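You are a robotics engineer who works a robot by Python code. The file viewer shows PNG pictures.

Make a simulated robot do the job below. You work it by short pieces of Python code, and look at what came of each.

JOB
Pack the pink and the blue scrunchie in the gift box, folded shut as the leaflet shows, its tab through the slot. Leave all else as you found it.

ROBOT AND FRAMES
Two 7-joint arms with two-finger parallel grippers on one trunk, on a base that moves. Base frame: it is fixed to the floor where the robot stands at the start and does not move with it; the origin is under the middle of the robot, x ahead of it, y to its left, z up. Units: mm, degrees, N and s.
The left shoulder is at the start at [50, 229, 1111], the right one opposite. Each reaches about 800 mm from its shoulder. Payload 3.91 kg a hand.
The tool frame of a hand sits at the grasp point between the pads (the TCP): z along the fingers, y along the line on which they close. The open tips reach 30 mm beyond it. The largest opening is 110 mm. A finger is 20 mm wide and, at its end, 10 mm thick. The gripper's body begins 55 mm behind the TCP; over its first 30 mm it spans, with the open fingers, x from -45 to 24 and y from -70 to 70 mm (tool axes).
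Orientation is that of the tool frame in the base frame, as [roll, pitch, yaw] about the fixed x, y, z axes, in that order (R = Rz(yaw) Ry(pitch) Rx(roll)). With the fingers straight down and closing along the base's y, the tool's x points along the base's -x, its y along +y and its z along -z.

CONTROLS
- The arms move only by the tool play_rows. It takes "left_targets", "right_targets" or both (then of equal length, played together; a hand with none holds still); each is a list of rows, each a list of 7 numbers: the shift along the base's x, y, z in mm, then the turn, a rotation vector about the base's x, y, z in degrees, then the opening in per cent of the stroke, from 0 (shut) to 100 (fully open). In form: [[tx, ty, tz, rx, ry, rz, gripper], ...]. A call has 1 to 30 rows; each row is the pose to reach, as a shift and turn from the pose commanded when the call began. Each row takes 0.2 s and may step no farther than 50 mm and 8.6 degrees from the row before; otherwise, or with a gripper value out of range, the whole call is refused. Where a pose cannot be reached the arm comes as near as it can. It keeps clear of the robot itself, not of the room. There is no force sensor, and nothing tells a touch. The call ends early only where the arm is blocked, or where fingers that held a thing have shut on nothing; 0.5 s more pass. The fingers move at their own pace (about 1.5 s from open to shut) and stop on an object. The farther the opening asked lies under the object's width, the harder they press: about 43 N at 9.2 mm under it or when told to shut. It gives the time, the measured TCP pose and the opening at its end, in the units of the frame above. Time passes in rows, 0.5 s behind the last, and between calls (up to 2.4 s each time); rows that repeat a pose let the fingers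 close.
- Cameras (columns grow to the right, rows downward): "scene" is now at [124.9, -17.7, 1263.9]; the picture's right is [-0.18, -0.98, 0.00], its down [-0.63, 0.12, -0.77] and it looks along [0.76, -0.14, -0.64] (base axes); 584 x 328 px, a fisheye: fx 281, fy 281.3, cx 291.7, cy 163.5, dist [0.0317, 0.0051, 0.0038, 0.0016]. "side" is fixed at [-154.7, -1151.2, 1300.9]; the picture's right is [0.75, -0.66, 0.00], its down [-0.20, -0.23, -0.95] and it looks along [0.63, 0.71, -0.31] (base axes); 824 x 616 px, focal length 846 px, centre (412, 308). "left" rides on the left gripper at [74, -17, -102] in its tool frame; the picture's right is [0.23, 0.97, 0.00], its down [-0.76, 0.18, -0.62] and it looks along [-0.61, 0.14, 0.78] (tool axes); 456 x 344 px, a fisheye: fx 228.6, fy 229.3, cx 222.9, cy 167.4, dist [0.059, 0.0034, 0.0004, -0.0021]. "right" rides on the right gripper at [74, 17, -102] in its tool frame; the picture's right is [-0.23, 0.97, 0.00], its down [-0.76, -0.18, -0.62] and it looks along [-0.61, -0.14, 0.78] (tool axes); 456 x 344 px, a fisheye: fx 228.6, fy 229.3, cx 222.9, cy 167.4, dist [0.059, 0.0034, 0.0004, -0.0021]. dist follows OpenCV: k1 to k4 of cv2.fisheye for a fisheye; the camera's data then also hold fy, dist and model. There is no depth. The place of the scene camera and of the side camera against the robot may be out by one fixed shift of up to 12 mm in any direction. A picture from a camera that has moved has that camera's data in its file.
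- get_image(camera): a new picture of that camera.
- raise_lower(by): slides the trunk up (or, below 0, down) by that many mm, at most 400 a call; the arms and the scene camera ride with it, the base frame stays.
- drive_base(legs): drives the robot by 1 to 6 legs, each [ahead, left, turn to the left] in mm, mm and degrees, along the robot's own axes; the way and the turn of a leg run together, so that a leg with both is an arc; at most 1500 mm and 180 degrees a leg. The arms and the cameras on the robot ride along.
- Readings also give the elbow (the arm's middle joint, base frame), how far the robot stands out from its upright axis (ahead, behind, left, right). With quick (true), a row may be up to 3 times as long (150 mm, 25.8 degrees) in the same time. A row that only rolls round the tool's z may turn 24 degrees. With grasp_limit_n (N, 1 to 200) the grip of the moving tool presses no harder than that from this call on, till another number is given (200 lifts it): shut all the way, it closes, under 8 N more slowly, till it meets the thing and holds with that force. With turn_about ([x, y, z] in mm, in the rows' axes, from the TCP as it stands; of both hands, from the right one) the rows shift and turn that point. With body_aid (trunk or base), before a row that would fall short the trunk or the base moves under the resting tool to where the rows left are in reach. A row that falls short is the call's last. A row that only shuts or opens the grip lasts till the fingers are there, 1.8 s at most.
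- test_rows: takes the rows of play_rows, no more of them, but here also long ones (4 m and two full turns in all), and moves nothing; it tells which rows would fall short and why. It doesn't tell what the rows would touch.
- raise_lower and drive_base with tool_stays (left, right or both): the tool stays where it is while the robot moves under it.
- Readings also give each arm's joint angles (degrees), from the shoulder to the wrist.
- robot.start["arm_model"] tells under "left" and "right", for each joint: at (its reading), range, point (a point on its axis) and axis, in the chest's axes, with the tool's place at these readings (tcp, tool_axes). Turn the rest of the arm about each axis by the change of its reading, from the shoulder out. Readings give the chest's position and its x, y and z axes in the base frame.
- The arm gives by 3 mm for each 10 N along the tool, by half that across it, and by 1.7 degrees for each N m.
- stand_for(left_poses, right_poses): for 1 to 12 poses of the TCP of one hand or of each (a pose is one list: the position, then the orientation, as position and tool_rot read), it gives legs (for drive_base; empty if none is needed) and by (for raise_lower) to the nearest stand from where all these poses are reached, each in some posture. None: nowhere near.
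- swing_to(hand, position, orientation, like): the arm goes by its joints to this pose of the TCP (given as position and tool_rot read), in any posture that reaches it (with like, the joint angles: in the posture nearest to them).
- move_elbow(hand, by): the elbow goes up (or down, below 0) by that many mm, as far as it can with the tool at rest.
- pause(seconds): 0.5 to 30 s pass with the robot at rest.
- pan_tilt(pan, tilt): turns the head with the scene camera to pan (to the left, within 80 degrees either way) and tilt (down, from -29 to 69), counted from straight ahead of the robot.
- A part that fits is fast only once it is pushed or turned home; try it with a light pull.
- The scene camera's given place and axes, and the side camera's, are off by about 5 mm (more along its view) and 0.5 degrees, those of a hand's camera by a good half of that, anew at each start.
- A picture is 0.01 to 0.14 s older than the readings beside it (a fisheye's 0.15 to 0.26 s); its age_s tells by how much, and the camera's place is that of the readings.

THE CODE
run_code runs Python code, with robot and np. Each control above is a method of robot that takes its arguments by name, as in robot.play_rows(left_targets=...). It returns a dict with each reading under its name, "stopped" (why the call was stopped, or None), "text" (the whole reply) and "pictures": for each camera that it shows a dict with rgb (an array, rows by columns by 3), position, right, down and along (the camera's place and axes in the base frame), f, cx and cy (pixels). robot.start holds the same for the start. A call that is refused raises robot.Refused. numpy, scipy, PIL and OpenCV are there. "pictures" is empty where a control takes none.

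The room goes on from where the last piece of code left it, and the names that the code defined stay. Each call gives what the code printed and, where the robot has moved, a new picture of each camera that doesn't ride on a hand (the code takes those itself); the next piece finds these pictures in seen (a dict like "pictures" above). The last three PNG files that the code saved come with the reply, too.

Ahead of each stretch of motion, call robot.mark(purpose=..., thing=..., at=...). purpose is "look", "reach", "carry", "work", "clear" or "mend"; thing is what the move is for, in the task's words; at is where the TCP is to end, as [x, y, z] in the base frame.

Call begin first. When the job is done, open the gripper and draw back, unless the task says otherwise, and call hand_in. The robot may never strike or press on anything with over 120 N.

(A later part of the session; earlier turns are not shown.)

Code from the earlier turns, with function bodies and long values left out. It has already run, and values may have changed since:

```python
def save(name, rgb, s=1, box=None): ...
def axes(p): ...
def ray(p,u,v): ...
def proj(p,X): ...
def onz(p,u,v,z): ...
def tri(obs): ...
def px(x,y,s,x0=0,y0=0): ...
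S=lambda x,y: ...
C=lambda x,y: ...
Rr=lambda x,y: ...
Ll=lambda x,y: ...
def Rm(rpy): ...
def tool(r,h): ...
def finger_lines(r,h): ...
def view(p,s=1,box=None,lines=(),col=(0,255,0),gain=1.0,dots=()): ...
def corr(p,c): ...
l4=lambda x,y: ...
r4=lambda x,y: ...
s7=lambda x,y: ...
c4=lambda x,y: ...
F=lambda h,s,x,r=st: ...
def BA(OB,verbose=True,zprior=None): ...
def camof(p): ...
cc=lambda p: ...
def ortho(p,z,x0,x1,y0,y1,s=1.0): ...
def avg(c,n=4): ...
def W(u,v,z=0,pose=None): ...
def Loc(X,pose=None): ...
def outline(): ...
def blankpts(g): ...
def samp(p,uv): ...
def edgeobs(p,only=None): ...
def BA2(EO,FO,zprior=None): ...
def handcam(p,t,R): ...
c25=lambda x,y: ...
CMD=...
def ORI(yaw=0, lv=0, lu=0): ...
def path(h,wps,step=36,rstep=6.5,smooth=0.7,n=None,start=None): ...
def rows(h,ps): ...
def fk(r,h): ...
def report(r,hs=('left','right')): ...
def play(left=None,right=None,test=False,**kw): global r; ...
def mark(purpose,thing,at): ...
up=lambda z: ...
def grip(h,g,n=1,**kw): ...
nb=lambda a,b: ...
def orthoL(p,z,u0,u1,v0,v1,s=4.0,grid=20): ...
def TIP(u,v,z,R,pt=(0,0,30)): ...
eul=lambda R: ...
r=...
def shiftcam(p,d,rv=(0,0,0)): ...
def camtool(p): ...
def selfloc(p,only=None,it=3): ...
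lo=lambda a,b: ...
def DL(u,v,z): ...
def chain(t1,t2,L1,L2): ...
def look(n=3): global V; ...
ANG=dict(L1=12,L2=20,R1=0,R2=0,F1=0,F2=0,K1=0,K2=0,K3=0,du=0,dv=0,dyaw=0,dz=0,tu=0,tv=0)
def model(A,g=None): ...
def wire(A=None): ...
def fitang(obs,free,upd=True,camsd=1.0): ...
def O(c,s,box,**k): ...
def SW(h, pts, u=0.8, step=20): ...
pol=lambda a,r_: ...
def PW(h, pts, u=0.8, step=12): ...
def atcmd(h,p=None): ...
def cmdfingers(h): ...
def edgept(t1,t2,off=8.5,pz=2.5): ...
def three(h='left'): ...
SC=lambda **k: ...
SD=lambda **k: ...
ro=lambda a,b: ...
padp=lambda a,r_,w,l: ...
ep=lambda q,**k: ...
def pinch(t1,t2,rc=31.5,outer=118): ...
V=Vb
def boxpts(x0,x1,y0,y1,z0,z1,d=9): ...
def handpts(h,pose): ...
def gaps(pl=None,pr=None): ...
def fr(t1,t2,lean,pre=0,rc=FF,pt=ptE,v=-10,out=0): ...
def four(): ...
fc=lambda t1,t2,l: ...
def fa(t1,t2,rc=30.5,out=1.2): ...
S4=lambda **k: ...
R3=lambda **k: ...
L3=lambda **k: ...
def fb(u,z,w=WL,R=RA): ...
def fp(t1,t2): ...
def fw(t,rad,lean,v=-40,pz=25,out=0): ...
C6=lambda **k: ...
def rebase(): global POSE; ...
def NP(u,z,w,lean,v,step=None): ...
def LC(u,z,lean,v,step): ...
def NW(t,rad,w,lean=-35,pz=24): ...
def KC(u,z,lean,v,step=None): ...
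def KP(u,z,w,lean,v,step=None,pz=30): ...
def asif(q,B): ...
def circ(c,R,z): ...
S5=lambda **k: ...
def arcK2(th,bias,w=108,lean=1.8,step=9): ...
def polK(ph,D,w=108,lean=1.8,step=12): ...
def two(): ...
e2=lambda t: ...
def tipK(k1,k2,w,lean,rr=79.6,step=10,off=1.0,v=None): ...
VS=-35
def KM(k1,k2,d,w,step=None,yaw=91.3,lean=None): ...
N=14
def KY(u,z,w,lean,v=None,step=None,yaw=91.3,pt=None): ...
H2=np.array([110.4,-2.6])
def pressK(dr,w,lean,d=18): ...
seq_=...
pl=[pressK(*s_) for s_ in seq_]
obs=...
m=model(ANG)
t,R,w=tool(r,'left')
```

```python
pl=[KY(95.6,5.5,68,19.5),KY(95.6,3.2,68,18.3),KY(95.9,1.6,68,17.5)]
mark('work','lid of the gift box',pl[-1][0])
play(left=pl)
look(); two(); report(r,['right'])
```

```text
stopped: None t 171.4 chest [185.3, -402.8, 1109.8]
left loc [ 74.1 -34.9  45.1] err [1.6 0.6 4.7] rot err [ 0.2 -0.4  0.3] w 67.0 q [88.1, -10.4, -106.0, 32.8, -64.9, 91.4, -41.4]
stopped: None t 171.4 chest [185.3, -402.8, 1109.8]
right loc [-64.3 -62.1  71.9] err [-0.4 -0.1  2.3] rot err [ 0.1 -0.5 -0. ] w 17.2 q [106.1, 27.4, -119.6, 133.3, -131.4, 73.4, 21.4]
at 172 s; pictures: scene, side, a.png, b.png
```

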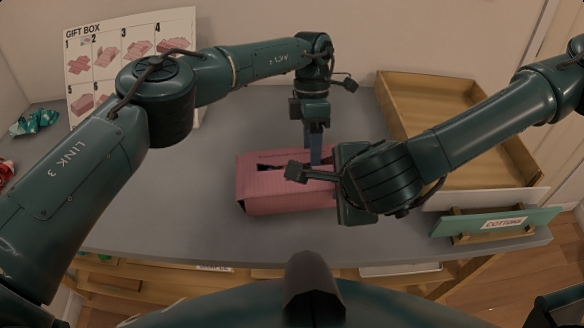

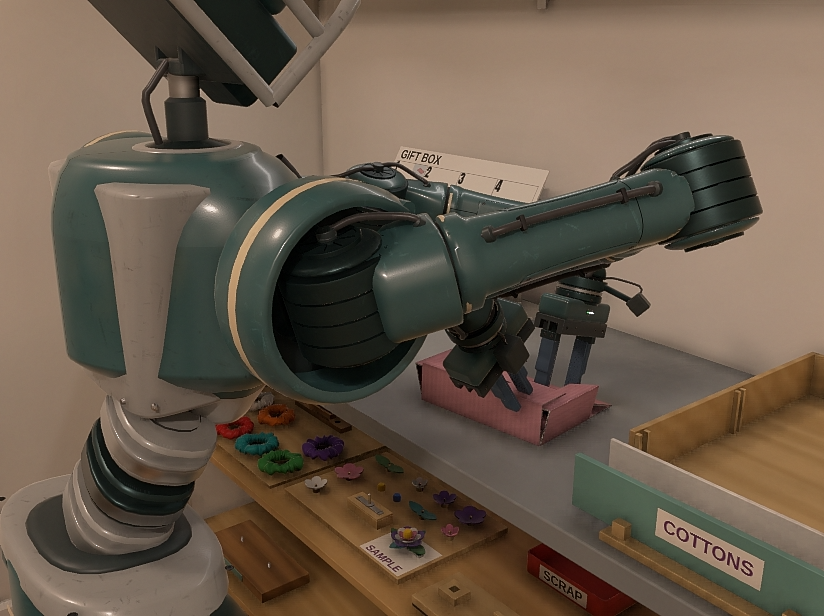

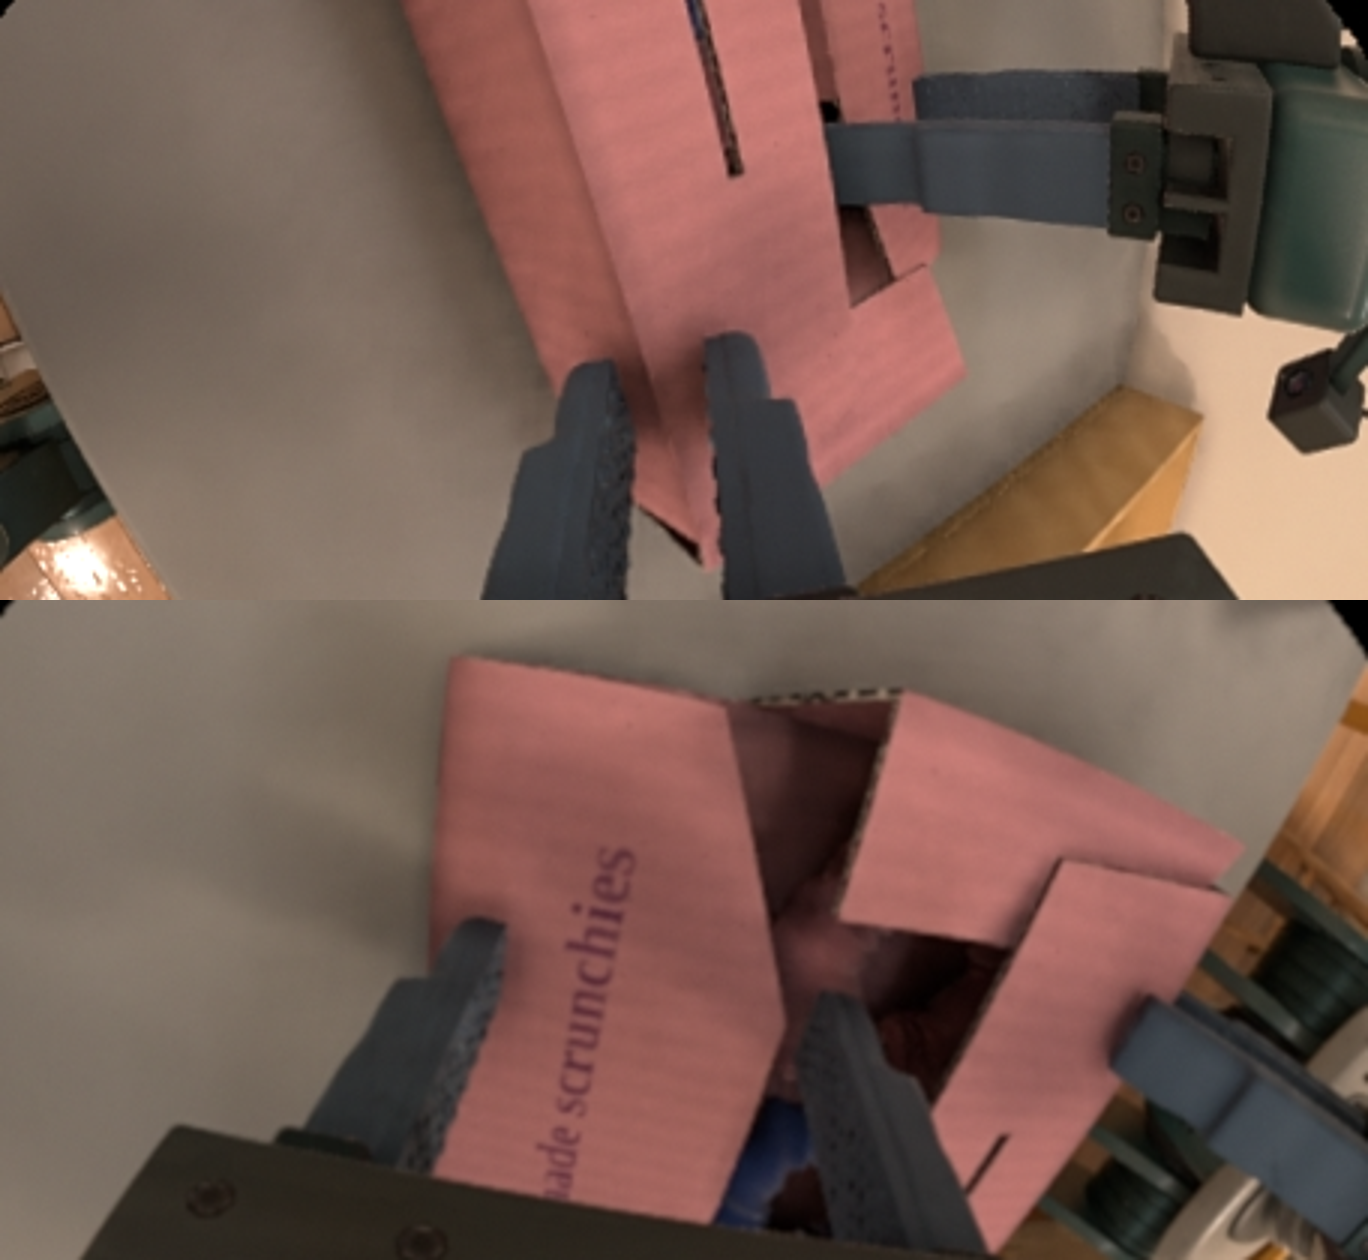

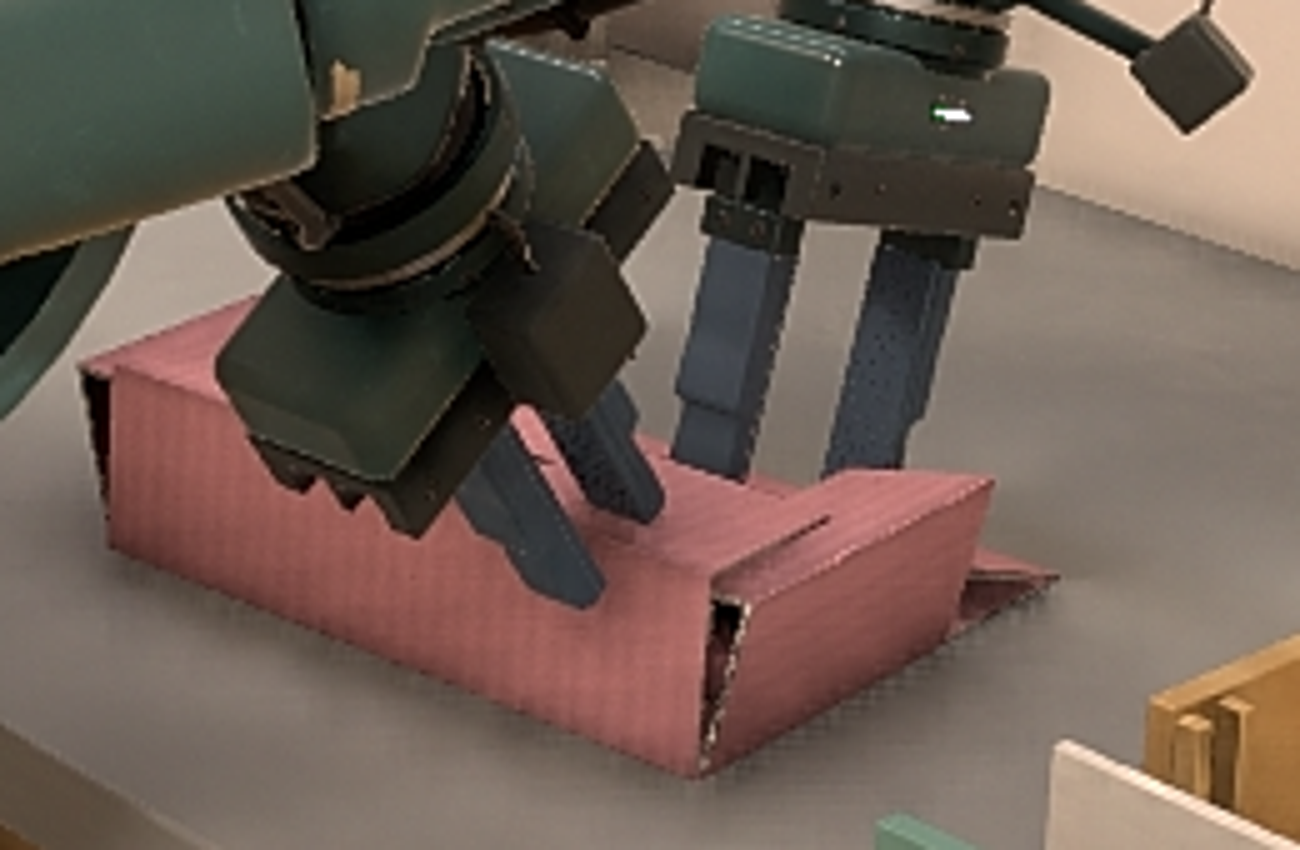

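```python
ANG.update(K1=1,K2=158)
obs=S5(B_nL=(108,547),B_nR=(699,779),F1L=(114,365),F1R=(711,577),F2R=(830,518),R1n=(752,604),R1f=(996,480),B_fR=(948,639),L1n=(79,364),K1R=(1059,576))\
 +R3(SR=(736,176),T0R=(838,102))\
 +L3(K2R=(726,108),K1R=(452,57),K3R=(785,428),F2R=(1060,258),SR=(1009,534),F1R=(1231,295),R1f=(905,91),B_fR=(750,101))
fitang(obs,['L1','R1','F1','F2','K1','K2','du','dv','dyaw','dz'])
m=model(ANG); print({k:np.round(Loc(v),1) for k,v in m.items() if k in('C_fL','C_fR','F2L','F2R','F1R','K3R','K1R','K1L','SL','SR','T1R','T1L')})
t,R,w=tool(r,'left'); print(Loc(t+R@[0,-w/2-.7,30]),Loc(t+R@[0,w/2+.7,30]))
```

```text
{'L1': 76.8, 'R1': 76.2, 'F1': 93.5, 'F2': 90.8, 'K1': 4.3, 'K2': 159.0, 'du': -2.1, 'dv': 1.6, 'dyaw': 2.1, 'dz': -1.0} res px [0.3 0.4 0.4 0.3 0.5 0.8 0.3 1.7 0.1 2.8 0.5 0.5 2.1 0.7 1.1 0.6 1.2 0.4 1.4 1.1] cam [-0.4  0.4 -0.  -0.3 -0.7  0.2  0.8  0.2 -0.2]
{'C_fL': array([ 50.2, 104.5,  -1. ]), 'F2L': array([ 1.6, 97.2, 48.8]), 'SL': array([-24.3,  27. ,  51. ]), 'K1L': array([108.5, 107. ,   3.3]), 'T1L': array([24.6, 19.3, 11.8]), 'C_fR': array([ 57.7, -97.2,  -1. ]), 'F1R': array([ -51. , -101.5,   53.4]), 'F2R': array([  8.7, -93.5,  48.8]), 'SR': array([-22.4, -25.4,  51. ]), 'K1R': array([116.1, -95.3,   3.3]), 'K3R': array([ 37.4, -36.5,  26.3]), 'T1R': array([ 25.9, -14.1,  11.8])}
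[ 98.  -34.1   6.4] [ 32.6 -36.   26.5]
at 172 s; pictures: none, as the robot has not moved
```

```python
pl=path('left',[KY(98.5,12,68,18,step=5),KY(103,26,74,20,step=7),KY(113,35,92,21,step=7)],smooth=0.4)
print(np.round([Loc(q[0]+q[1]@[0,q[2]*.55+9,30]) for q in pl],1)[:,[0,2]].T)
assert gaps(pl=pl)>12
t=play(left=pl,test=True); assert 'every row' in t
mark('reach','back wall of the gift box',pl[-1][0])
play(left=pl)
look(); two(); report(r,['right'])
```

```text
[[22.8 24.  25.  25.2 24.9 22.7 19.7 18.7]
 [26.1 30.7 36.1 43.6 51.7 60.3 68.7 71.2]]
gaps [55, 55, 54, 52, 51, 49, 47, 47]
test 8 every row is in reach
stopped: None t 173.6 chest [185.7, -402.6, 1109.3]
left loc [ 80.5 -35.4  78.5] err [-0.3  0.3 -1. ] rot err [-0.1 -0.2  0.2] w 91.8 q [89.1, -16.4, -104.3, 18.2, -63.1, 100.4, -48.2]
stopped: None t 173.6 chest [185.7, -402.6, 1109.3]
right loc [-64.1 -62.1  71.9] err [-0.2 -0.1  2.3] rot err [ 0.1 -0.5 -0. ] w 17.2 q [106.2, 27.4, -119.6, 133.3, -131.3, 73.4, 21.4]
at 174 s; pictures: scene, side, a.png, b.png
```

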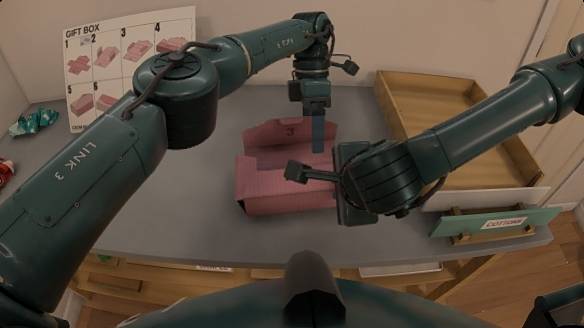

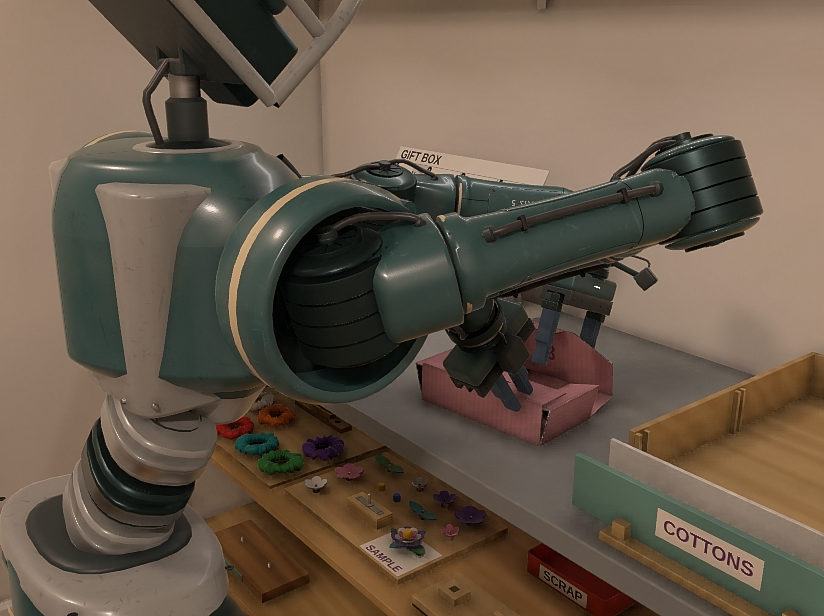

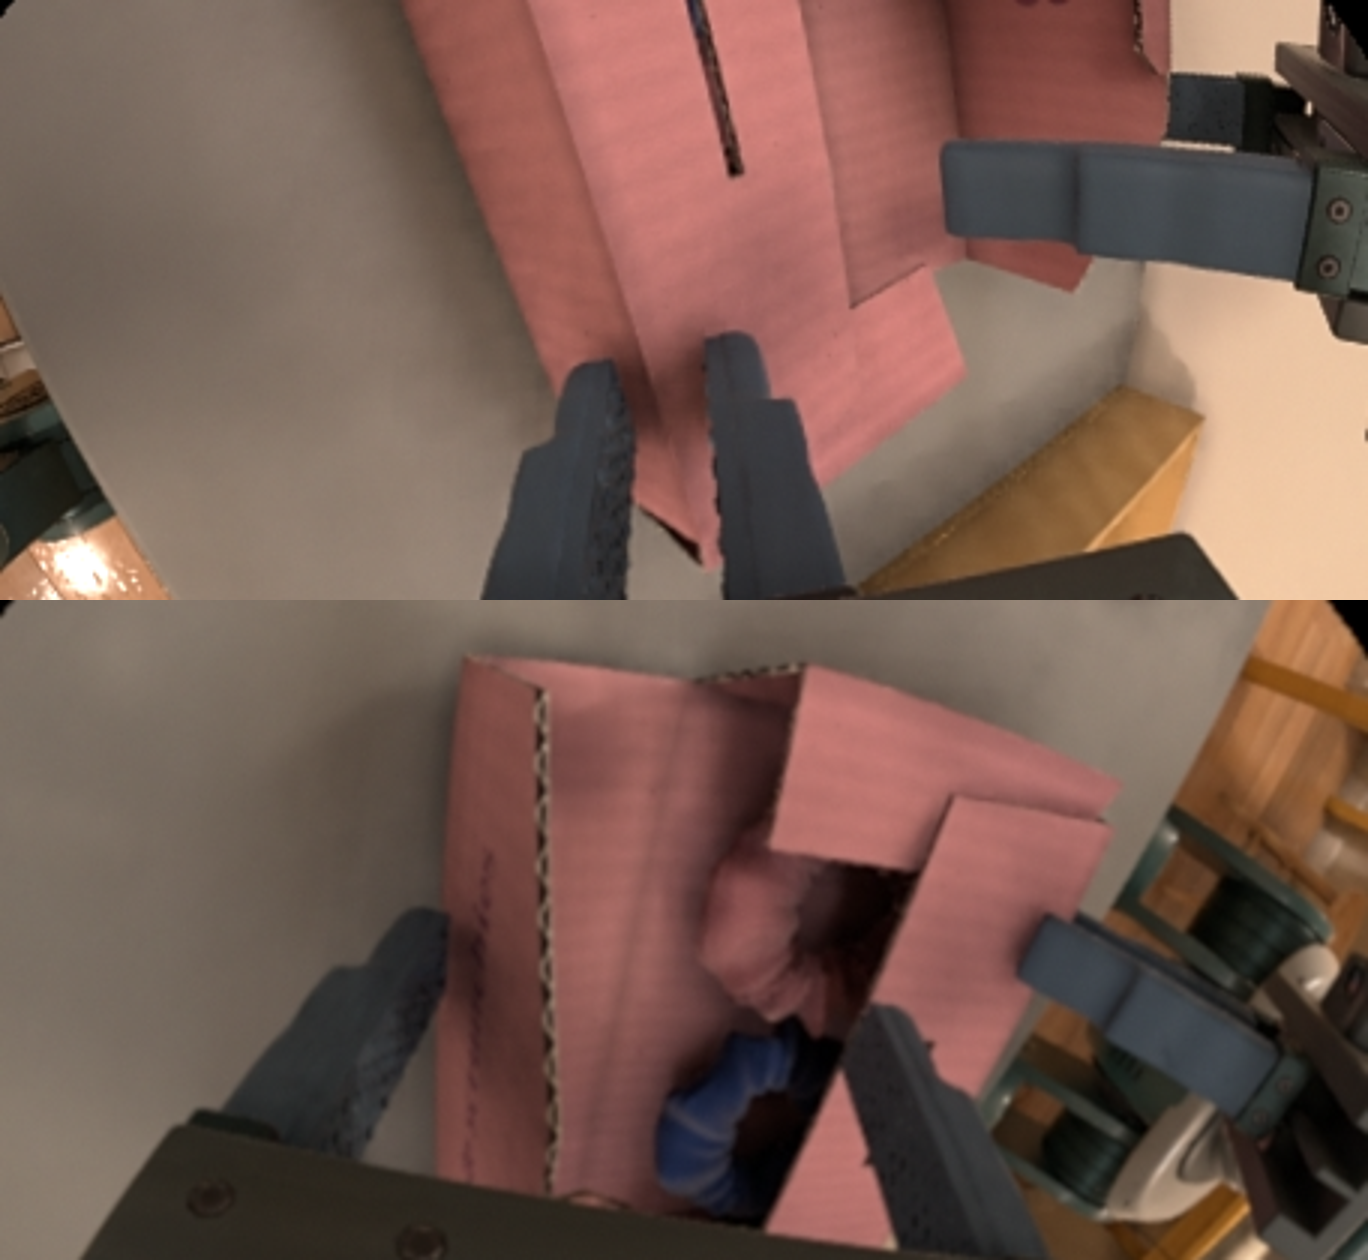

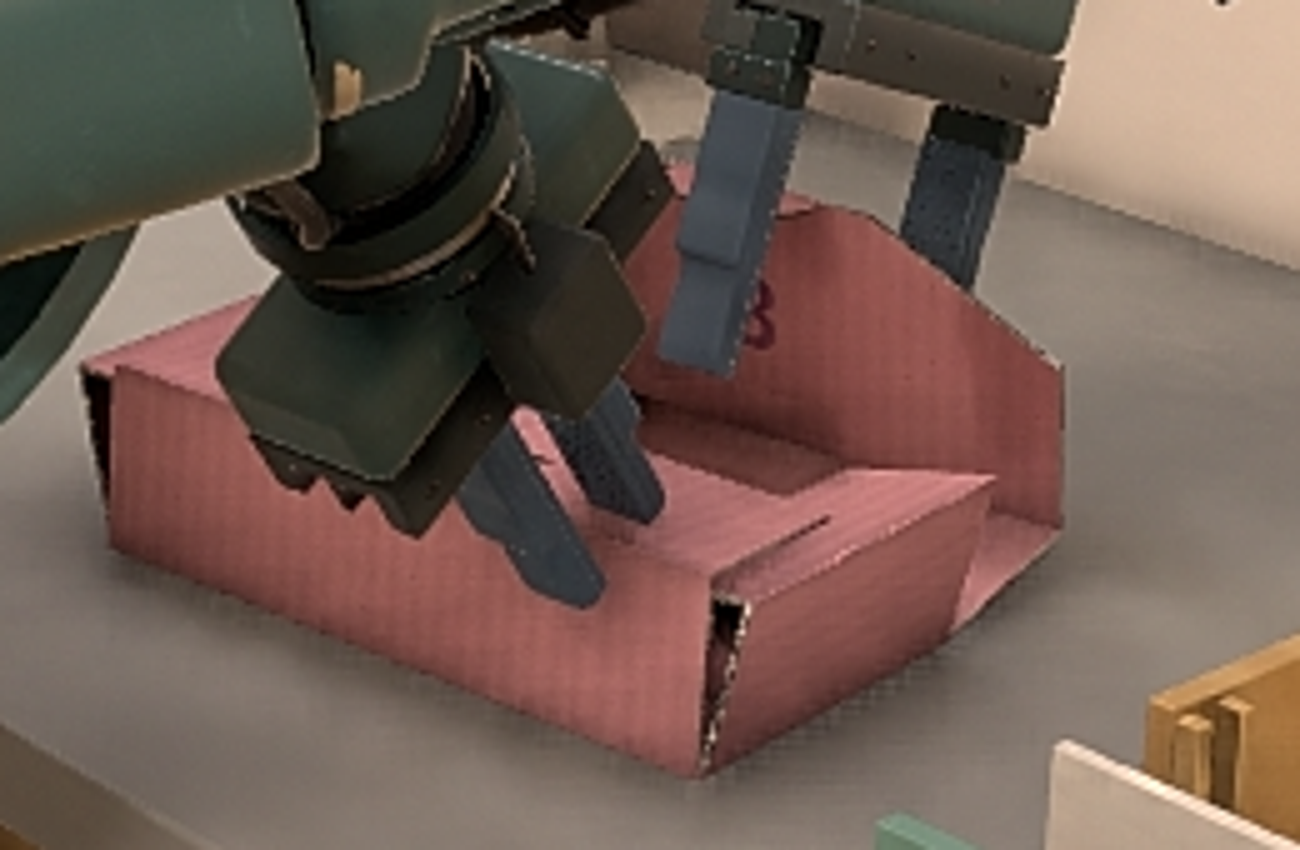

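```python
ANG.update(K1=18,K2=80,K3=85)
BASE5=dict(B_nL=(108,547),B_nR=(699,779),F1L=(114,365),F1R=(711,577),F2R=(830,518),R1n=(752,604),R1f=(996,480),B_fR=(948,639),L1n=(79,364))
obs=S5(**BASE5,K1R=(1062,528),K2R=(1062,367),K3R=(868,213))\
 +R3(SR=(736,176),T0R=(1168,76),T1R=(1139,52),K3R=(1165,132),K2R=(1075,292),K1R=(968,259))\
 +L3(K2R=(541,88),K1R=(466,57),F2R=(953,196),F1R=(1111,223),R1f=(806,64),B_fR=(692,82))
fitang(obs,['L1','R1','F1','F2','K1','K2','K3','du','dv','dyaw','dz'])
m=model(ANG); print({k:np.round(Loc(v),1) for k,v in m.items() if k in('C_fL','C_fR','F2L','F2R','F1R','K3R','K1R','K1L','SL','SR','T1R','T1L')})
save('c.png',view(cc(V['scene']),6,(190,100,410,230),gain=1.3))
```

```text
{'L1': 76.1, 'R1': 76.3, 'F1': 92.6, 'F2': 90.7, 'K1': 15.3, 'K2': 83.2, 'K3': 87.2, 'du': -1.0, 'dv': 1.5, 'dyaw': 2.1, 'dz': -1.6} res px [0.6 0.1 0.3 0.2 1.  0.6 0.2 1.5 0.  0.4 1.  0.2 1.4 0.3 0.  1.6 0.8 0.9 0.3 0.7 0.7 0.7 0.3 0.3] cam [-0.2  0.1 -0.4 -0.7 -0.1  1.   1.1  0.  -0.4]
{'C_fL': array([ 51.3, 104.5,  -1.6]), 'F2L': array([ 1.9, 97.2, 49.4]), 'SL': array([-24.1,  26.9,  51.1]), 'K1L': array([107.7, 106.9,  13.9]), 'T1L': array([81.2, 21.4, 91. ]), 'C_fR': array([ 58.8, -97.2,  -1.6]), 'F1R': array([ -50.8, -101.6,   52.9]), 'F2R': array([  9. , -93.6,  49.4]), 'SR': array([-22.1, -25.5,  51.1]), 'K1R': array([115.3, -95.4,  13.9]), 'K3R': array([101.2, -34.2,  92.8]), 'T1R': array([ 82.5, -12.1,  91. ])}
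at 174 s; pictures: c.png
```

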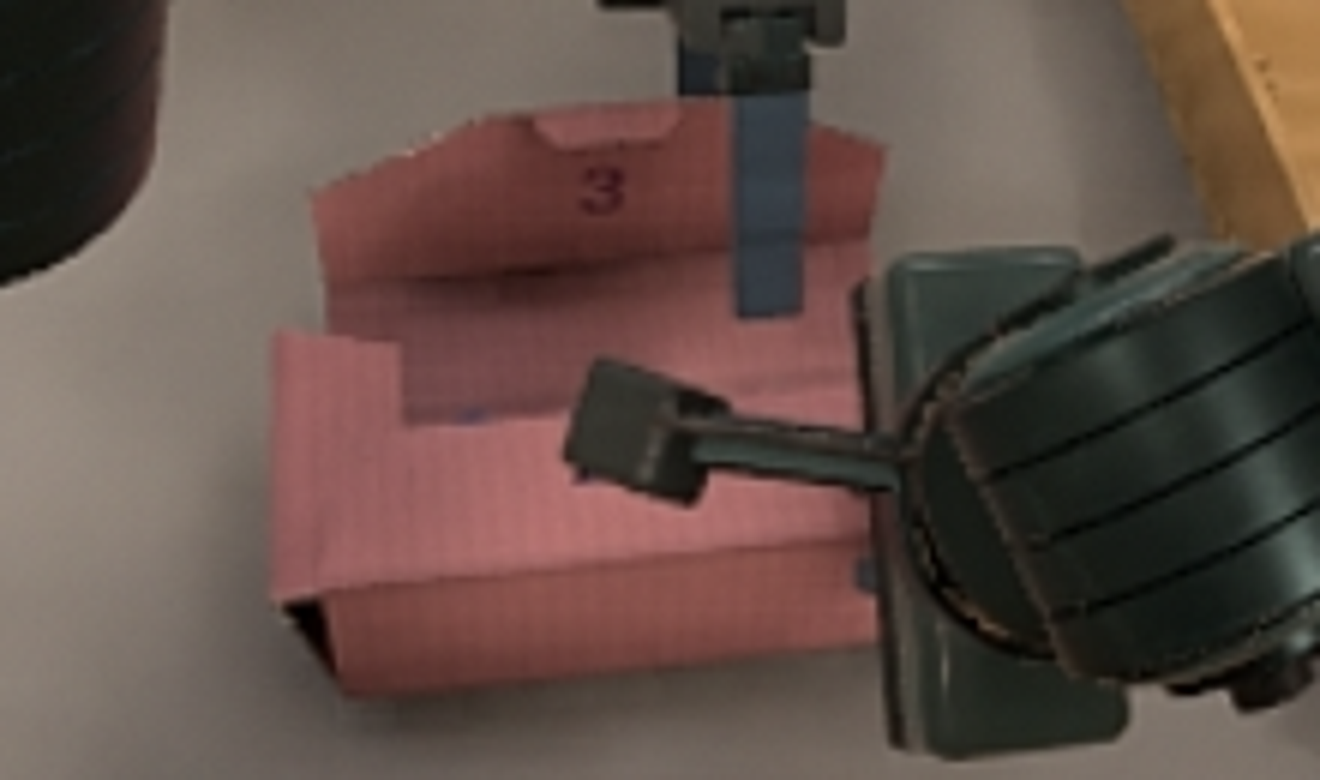

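```python
HK1=np.array([56.0,-2.4]); YW=92.0
def KW(k1,w,lean,ov=10.5,step=9):
    # far pad against the wall: folded corner on the pad's face, or the pad's tip edge on the wall
    ax=e2(90-lean)
    if k1<90-lean: P=HK1+58.6*e2(k1)+1.2*e2(-lean)-ov*ax
    else: P=HK1+(58.6-ov)*e2(k1)+1.2*e2(k1-90)
    return KY(P[0]-0.6,P[1],w,lean,step=step,yaw=YW)
pa=path('left',[KY(117,19,88,21,step=8,yaw=YW),KY(115,9,86,21.5,step=6,yaw=YW),KY(112,3,86,22,step=5,yaw=YW)],smooth=0.3)
pb=path('left',[KW(17,86,22,step=3),KW(26,86,23,step=6),KW(38,86,25),KW(50,86,28),KW(62,86,31),KW(72,86,32),KW(79,80,31,step=6)],smooth=0.4,start=pa[-1])
pl=pa+pb
print(np.round([Loc(q[0]+q[1]@[0,-q[2]*.55,30]) for q in pl],1)[:,[0,2]].T)
print(np.round([Loc(q[0]+q[1]@[0,q[2]*.55+9,30]) for q in pl],1)[:,[0,2]].T)
assert gaps(pl=pl)>12
t=play(left=pl,test=True); assert 'every row' in t
mark('work','back wall and lid of the gift box',pl[-1][0])
play(left=pl)
look(); two(); report(r,['right'])
```

```text
[[113.6 115.2 116.6 116.  114.8 112.8 112.  111.2 108.8 106.5 103.2  98.3  91.9  84.5  76.1  68.1  65.8]
 [ 32.6  26.2  19.7  14.1   8.9   4.6   3.    3.3   5.1   9.7  15.9  23.1  29.8  35.8  40.7  43.9  44.6]]
[[ 19.9  23.   25.9  26.6  26.3  24.7  24.   23.2  20.8  18.8  16.2  12.2   7.4   1.7  -4.9  -9.8 -10.5]
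 [ 68.6  61.6  54.6  48.9  43.8  40.   38.6  38.9  40.8  46.2  53.8  63.3  73.1  82.4  90.   91.4  90.4]]
gaps [47, 49, 52, 53, 53, 53, 53, 52, 49, 46, 42, 39, 38, 38, 37, 34, 33]
test 17 left hand would fall short: row 3, 4, 5, 6, 7, 8, 9, 14 (row 3: the arm is stretched; short by 8.0 mm and 0.0 degrees; another posture of the arm reaches the last pose; with body_aid the robot looks for a place from which the rows are in reach)
Traceback (most recent call last):
  File "code100", line 15, in <module>
    t=play(left=pl,test=True); assert 'every row' in t
                                      ^^^^^^^^^^^^^^^^
AssertionError
at 174 s; pictures: scene, side
```

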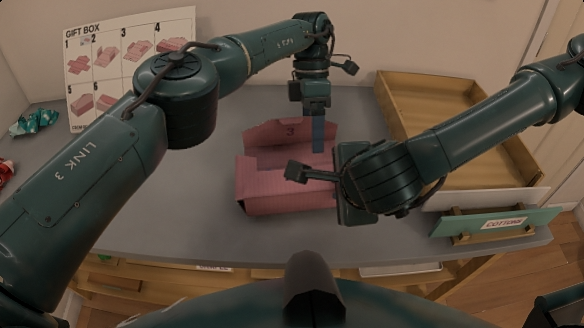

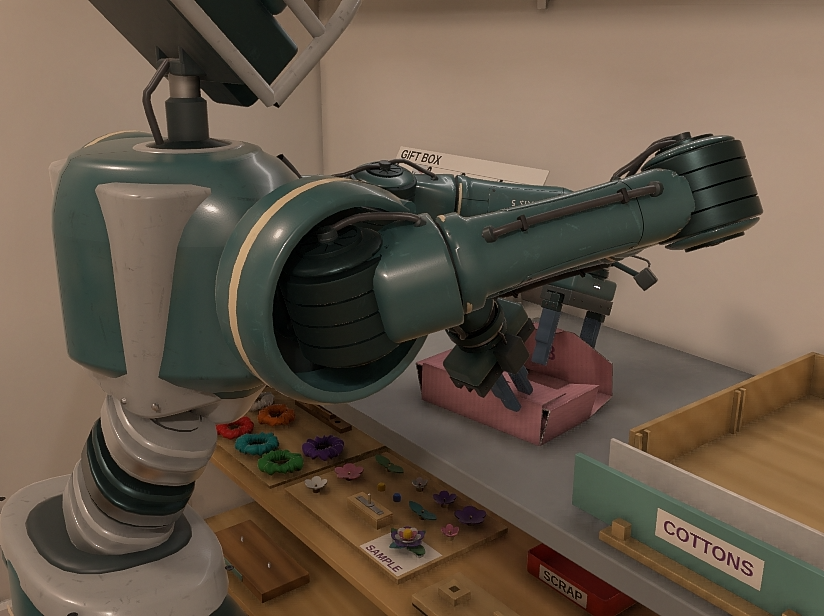

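```python
VS=-20
pa=path('left',[KY(116.5,20,90,19,v=-25,step=9,yaw=YW),KY(115,9,88,19,step=7,yaw=YW),KY(112,3,88,19.5,step=5,yaw=YW)],smooth=0.3)
HK1=np.array([55.5,-2.4])
pb=path('left',[KW(17,88,20,step=3),KW(26,88,21.5,step=6),KW(38,88,24),KW(50,88,27),KW(62,88,30),KW(72,88,31),KW(79,80,30,step=6)],smooth=0.4,start=pa[-1])
pl=pa+pb
print(np.round([Loc(q[0]+q[1]@[0,-q[2]*.55,30]) for q in pl],1)[:,[0,2]].T)
print(np.round([Loc(q[0]+q[1]@[0,q[2]*.55+9,30]) for q in pl],1)[:,[0,2]].T)
assert gaps(pl=pl)>12
t=play(left=pl,test=True); assert 'every row' in t
mark('work','back wall and lid of the gift box',pl[-1][0])
play(left=pl)
look(); two(); report(r,['right'])
```

```text
[[113.6 115.  116.2 115.7 114.8 112.8 112.  111.2 108.7 106.3 103.1  98.3  92.1  84.8  76.6  68.1  65.3]
 [ 32.7  26.5  20.2  14.4   9.    4.6   3.    3.3   5.    9.6  15.6  22.7  29.3  35.2  40.2  43.7  44.6]]
[[ 19.4  21.1  22.7  23.1  23.   21.3  20.6  19.9  17.6  15.7  13.3   9.6   4.9  -0.6  -7.2 -11.6 -11.8]
 [ 68.2  60.4  52.6  46.3  40.7  36.8  35.4  35.9  38.3  44.2  52.1  61.9  71.7  81.   88.9  90.5  89.1]]
gaps [47, 48, 50, 52, 53, 53, 53, 52, 49, 46, 43, 40, 39, 39, 39, 36, 35]
test 17 every row is in reach
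stopped: None t 177.1 chest [186.1, -402.6, 1109.3]
left loc [ 48.5 -20.8  90. ] err [ 2.9 -0.2 -0.5] rot err [ 0.  -0.3  0.5] w 83.2 q [89.8, -7.4, -100.8, 34.4, -58.5, 103.2, -39.2]
stopped: None t 177.1 chest [186.1, -402.6, 1109.3]
right loc [-64.1 -61.9  71.8] err [-0.1  0.1  2.2] rot err [ 0.1 -0.5  0.2] w 17.3 q [106.2, 27.4, -119.6, 133.4, -131.3, 73.4, 21.4]
at 177 s; pictures: scene, side, a.png, b.png
```

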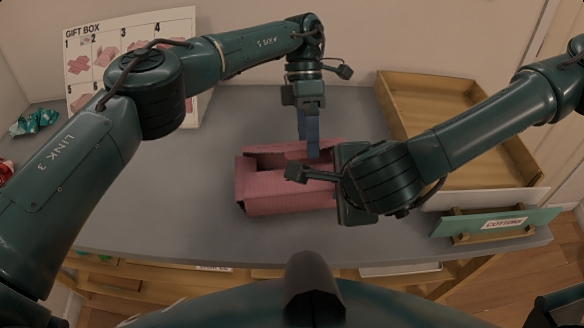

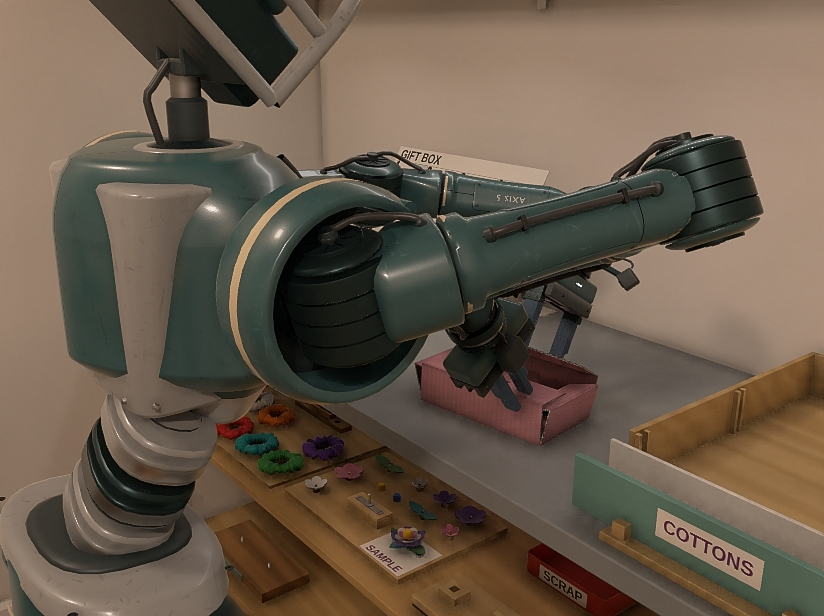

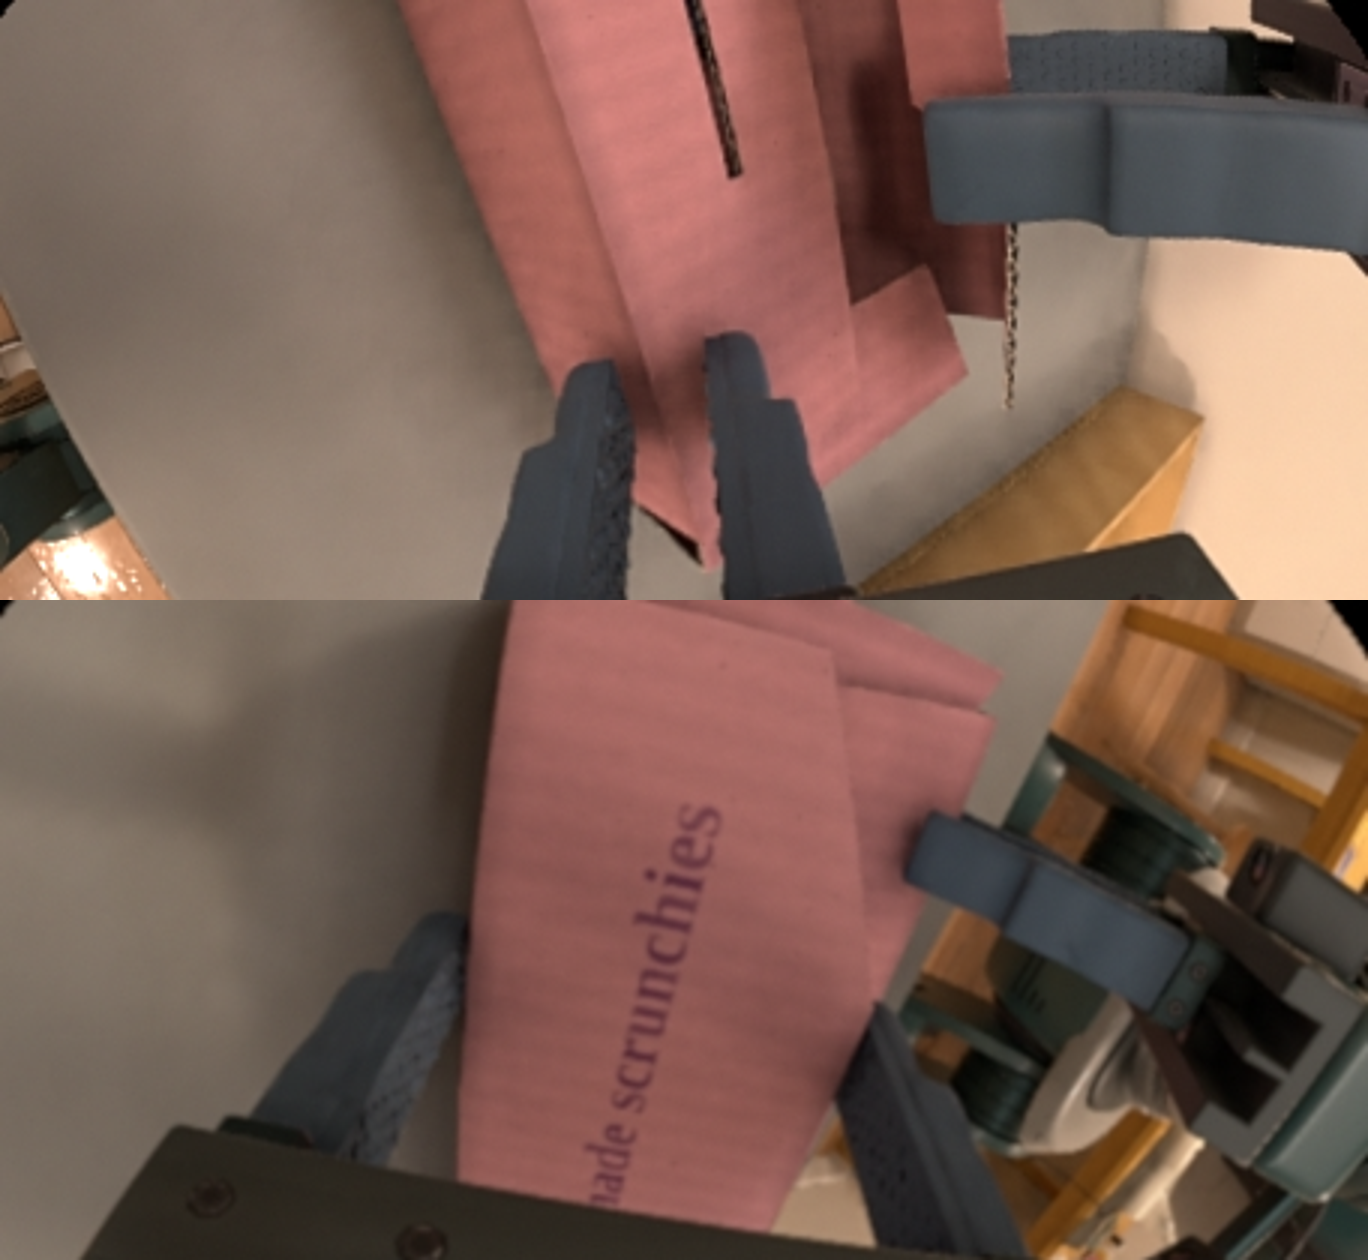

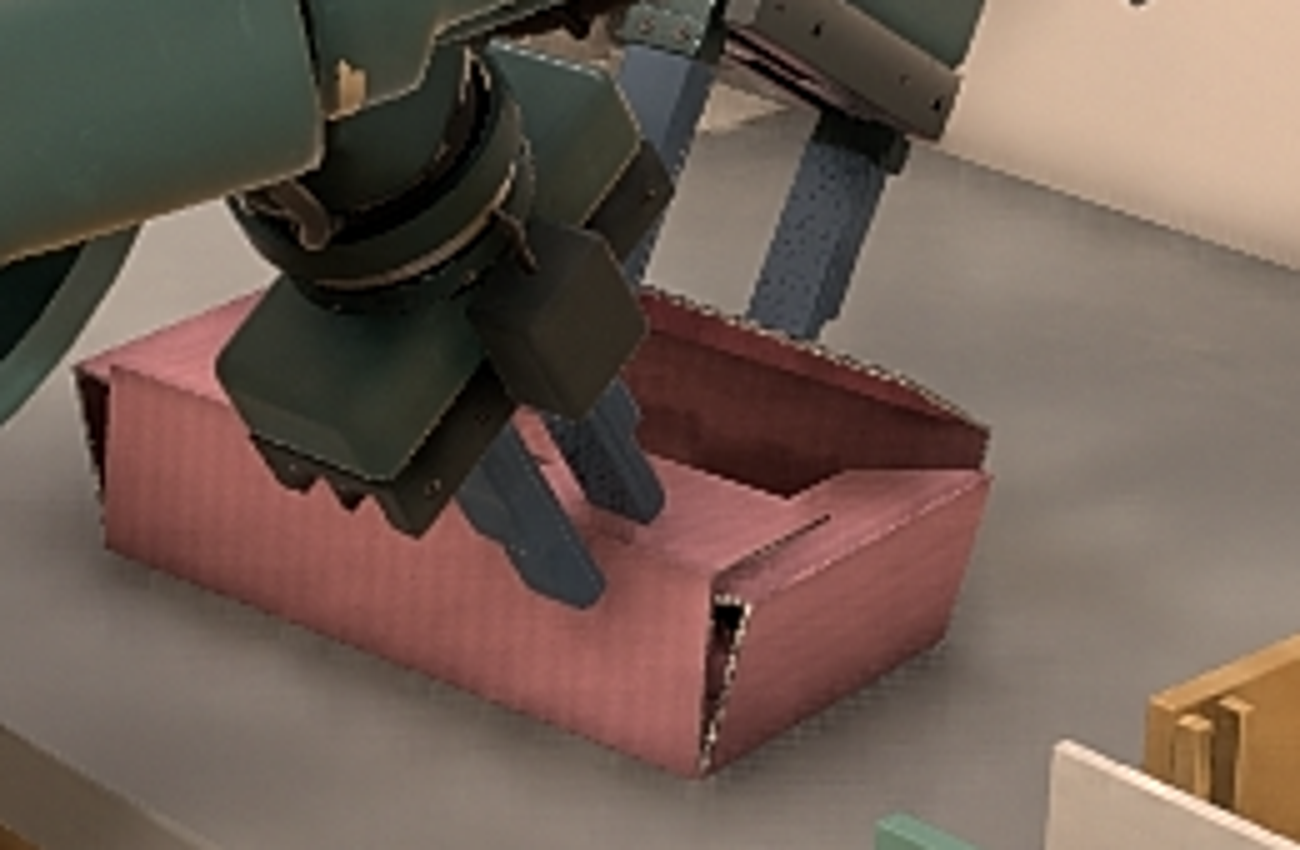

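```python
ANG.update(K1=77,K2=75,K3=87)
BASE5=dict(B_nL=(106,547),B_nR=(699,779),F1L=(111,367),F1R=(712,576),F2R=(830,518),R1n=(752,601),R1f=(994,476),B_fR=(945,637),L1n=(75,366))
obs=S5(**BASE5,K1R=(990,428))\
 +R3(SR=(735,177),T1R=(912,104),K2R=(1009,408),K1R=(1006,320))\
 +L3(K2R=(831,50),K3R=(873,400),F1R=(993,116),R1n=(1003,76))
fitang(obs,['L1','R1','F1','F2','K1','K2','K3','du','dv','dyaw','dz'])
m=model(ANG); print({k:np.round(Loc(v),1) for k,v in m.items() if k in('C_fL','C_fR','F2L','F2R','F1R','K3R','K1R','K1L','SL','SR','T1R','T1L')})
t,R,w=tool(r,'left'); print(Loc(t+R@[0,-w/2-.7,30]),Loc(t+R@[0,w/2+.7,30]))
save('c.png',view(cc(V['scene']),6,(190,100,410,230),gain=1.3))
```

```text
{'L1': 76.2, 'R1': 77.0, 'F1': 93.0, 'F2': 92.0, 'K1': 72.4, 'K2': 78.1, 'K3': 117.3, 'du': -2.6, 'dv': 1.4, 'dyaw': 2.6, 'dz': -0.5} res px [0.2 0.1 0.7 0.3 0.2 0.8 0.5 1.3 0.3 0.9 0.9 0.9 0.4 2.5 0.4 1.  0.1 0.7] cam [-0.3  0.3  0.  -0.8 -1.   0.2  2.6  0.4 -0.2]
{'C_fL': array([ 48.8, 104.8,  -0.5]), 'F2L': array([-0.2, 97.1, 48.7]), 'SL': array([-25.6,  26.6,  51.2]), 'K1L': array([ 66.5, 105.8,  55.4]), 'T1L': array([ 0.2, 18.3, 76.7]), 'C_fR': array([ 57.9, -96.9,  -0.5]), 'F1R': array([ -51.2, -102.1,   54. ]), 'F2R': array([  8.3, -93.6,  48.7]), 'SR': array([-23.2, -25.8,  51.2]), 'K1R': array([ 75.6, -96.4,  55.4]), 'K3R': array([  3.4, -37.9,  94.7]), 'T1R': array([  1.7, -15.1,  76.7])}
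[ 70.4 -19.9  43. ] [ -3.1 -23.1  84.9]
at 177 s; pictures: c.png
```

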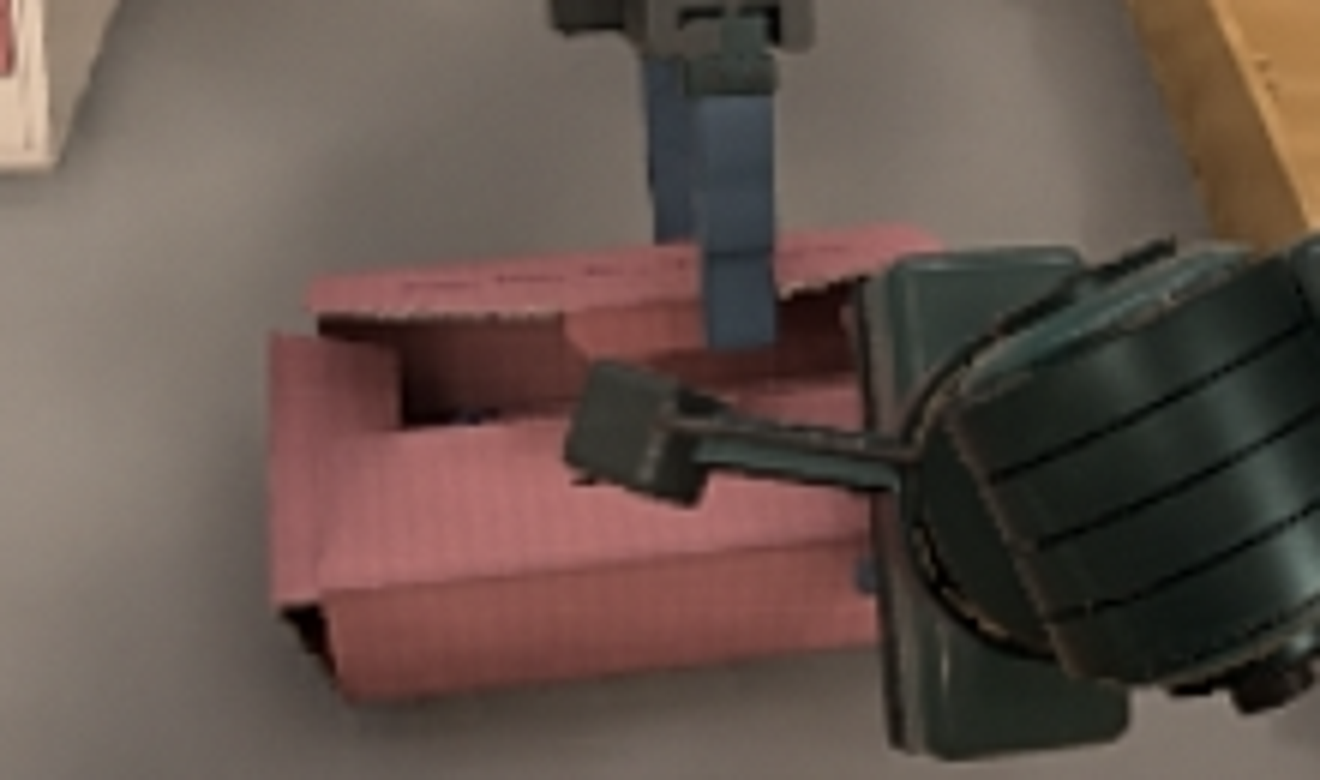

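```python
YW=92.5
K=lambda u,z,w,lean:KY(u,z,w,lean,yaw=YW)
pl=[K(66.3,44.6,90,30),K(65,44.8,90,30),K(62.5,45.1,90,30),K(60,45.4,90,30),K(58.6,45.6,90,30),K(58.4,45.6,83,30),K(58.4,45.6,74,30),K(58.4,45.6,66,29.5)]
assert gaps(pl=pl)>12
t=play(left=pl,test=True); assert 'every row' in t
mark('work','back wall and lid of the gift box',pl[-1][0])
play(left=pl)
look(); two(); report(r,['right'])
save('c.png',view(cc(V['scene']),6,(190,100,410,230),gain=1.3))
```

```text
gaps [32, 31, 30, 28, 28, 30, 33, 36]
test 8 every row is in reach
stopped: None t 179.3 chest [185.8, -402.6, 1109.3]
left loc [ 45.  -20.2  88. ] err [0.6 0.4 0.1] rot err [ 0.  -0.   0.1] w 66.1 q [89.7, -6.5, -100.6, 36.6, -58.7, 102.2, -38.0]
stopped: None t 179.3 chest [185.8, -402.6, 1109.3]
right loc [-63.9 -61.9  71.8] err [0.1 0.1 2.2] rot err [ 0.2 -0.6  0.2] w 17.3 q [106.2, 27.4, -119.6, 133.3, -131.4, 73.3, 21.4]
at 179 s; pictures: scene, side, a.png, b.png, c.png
```

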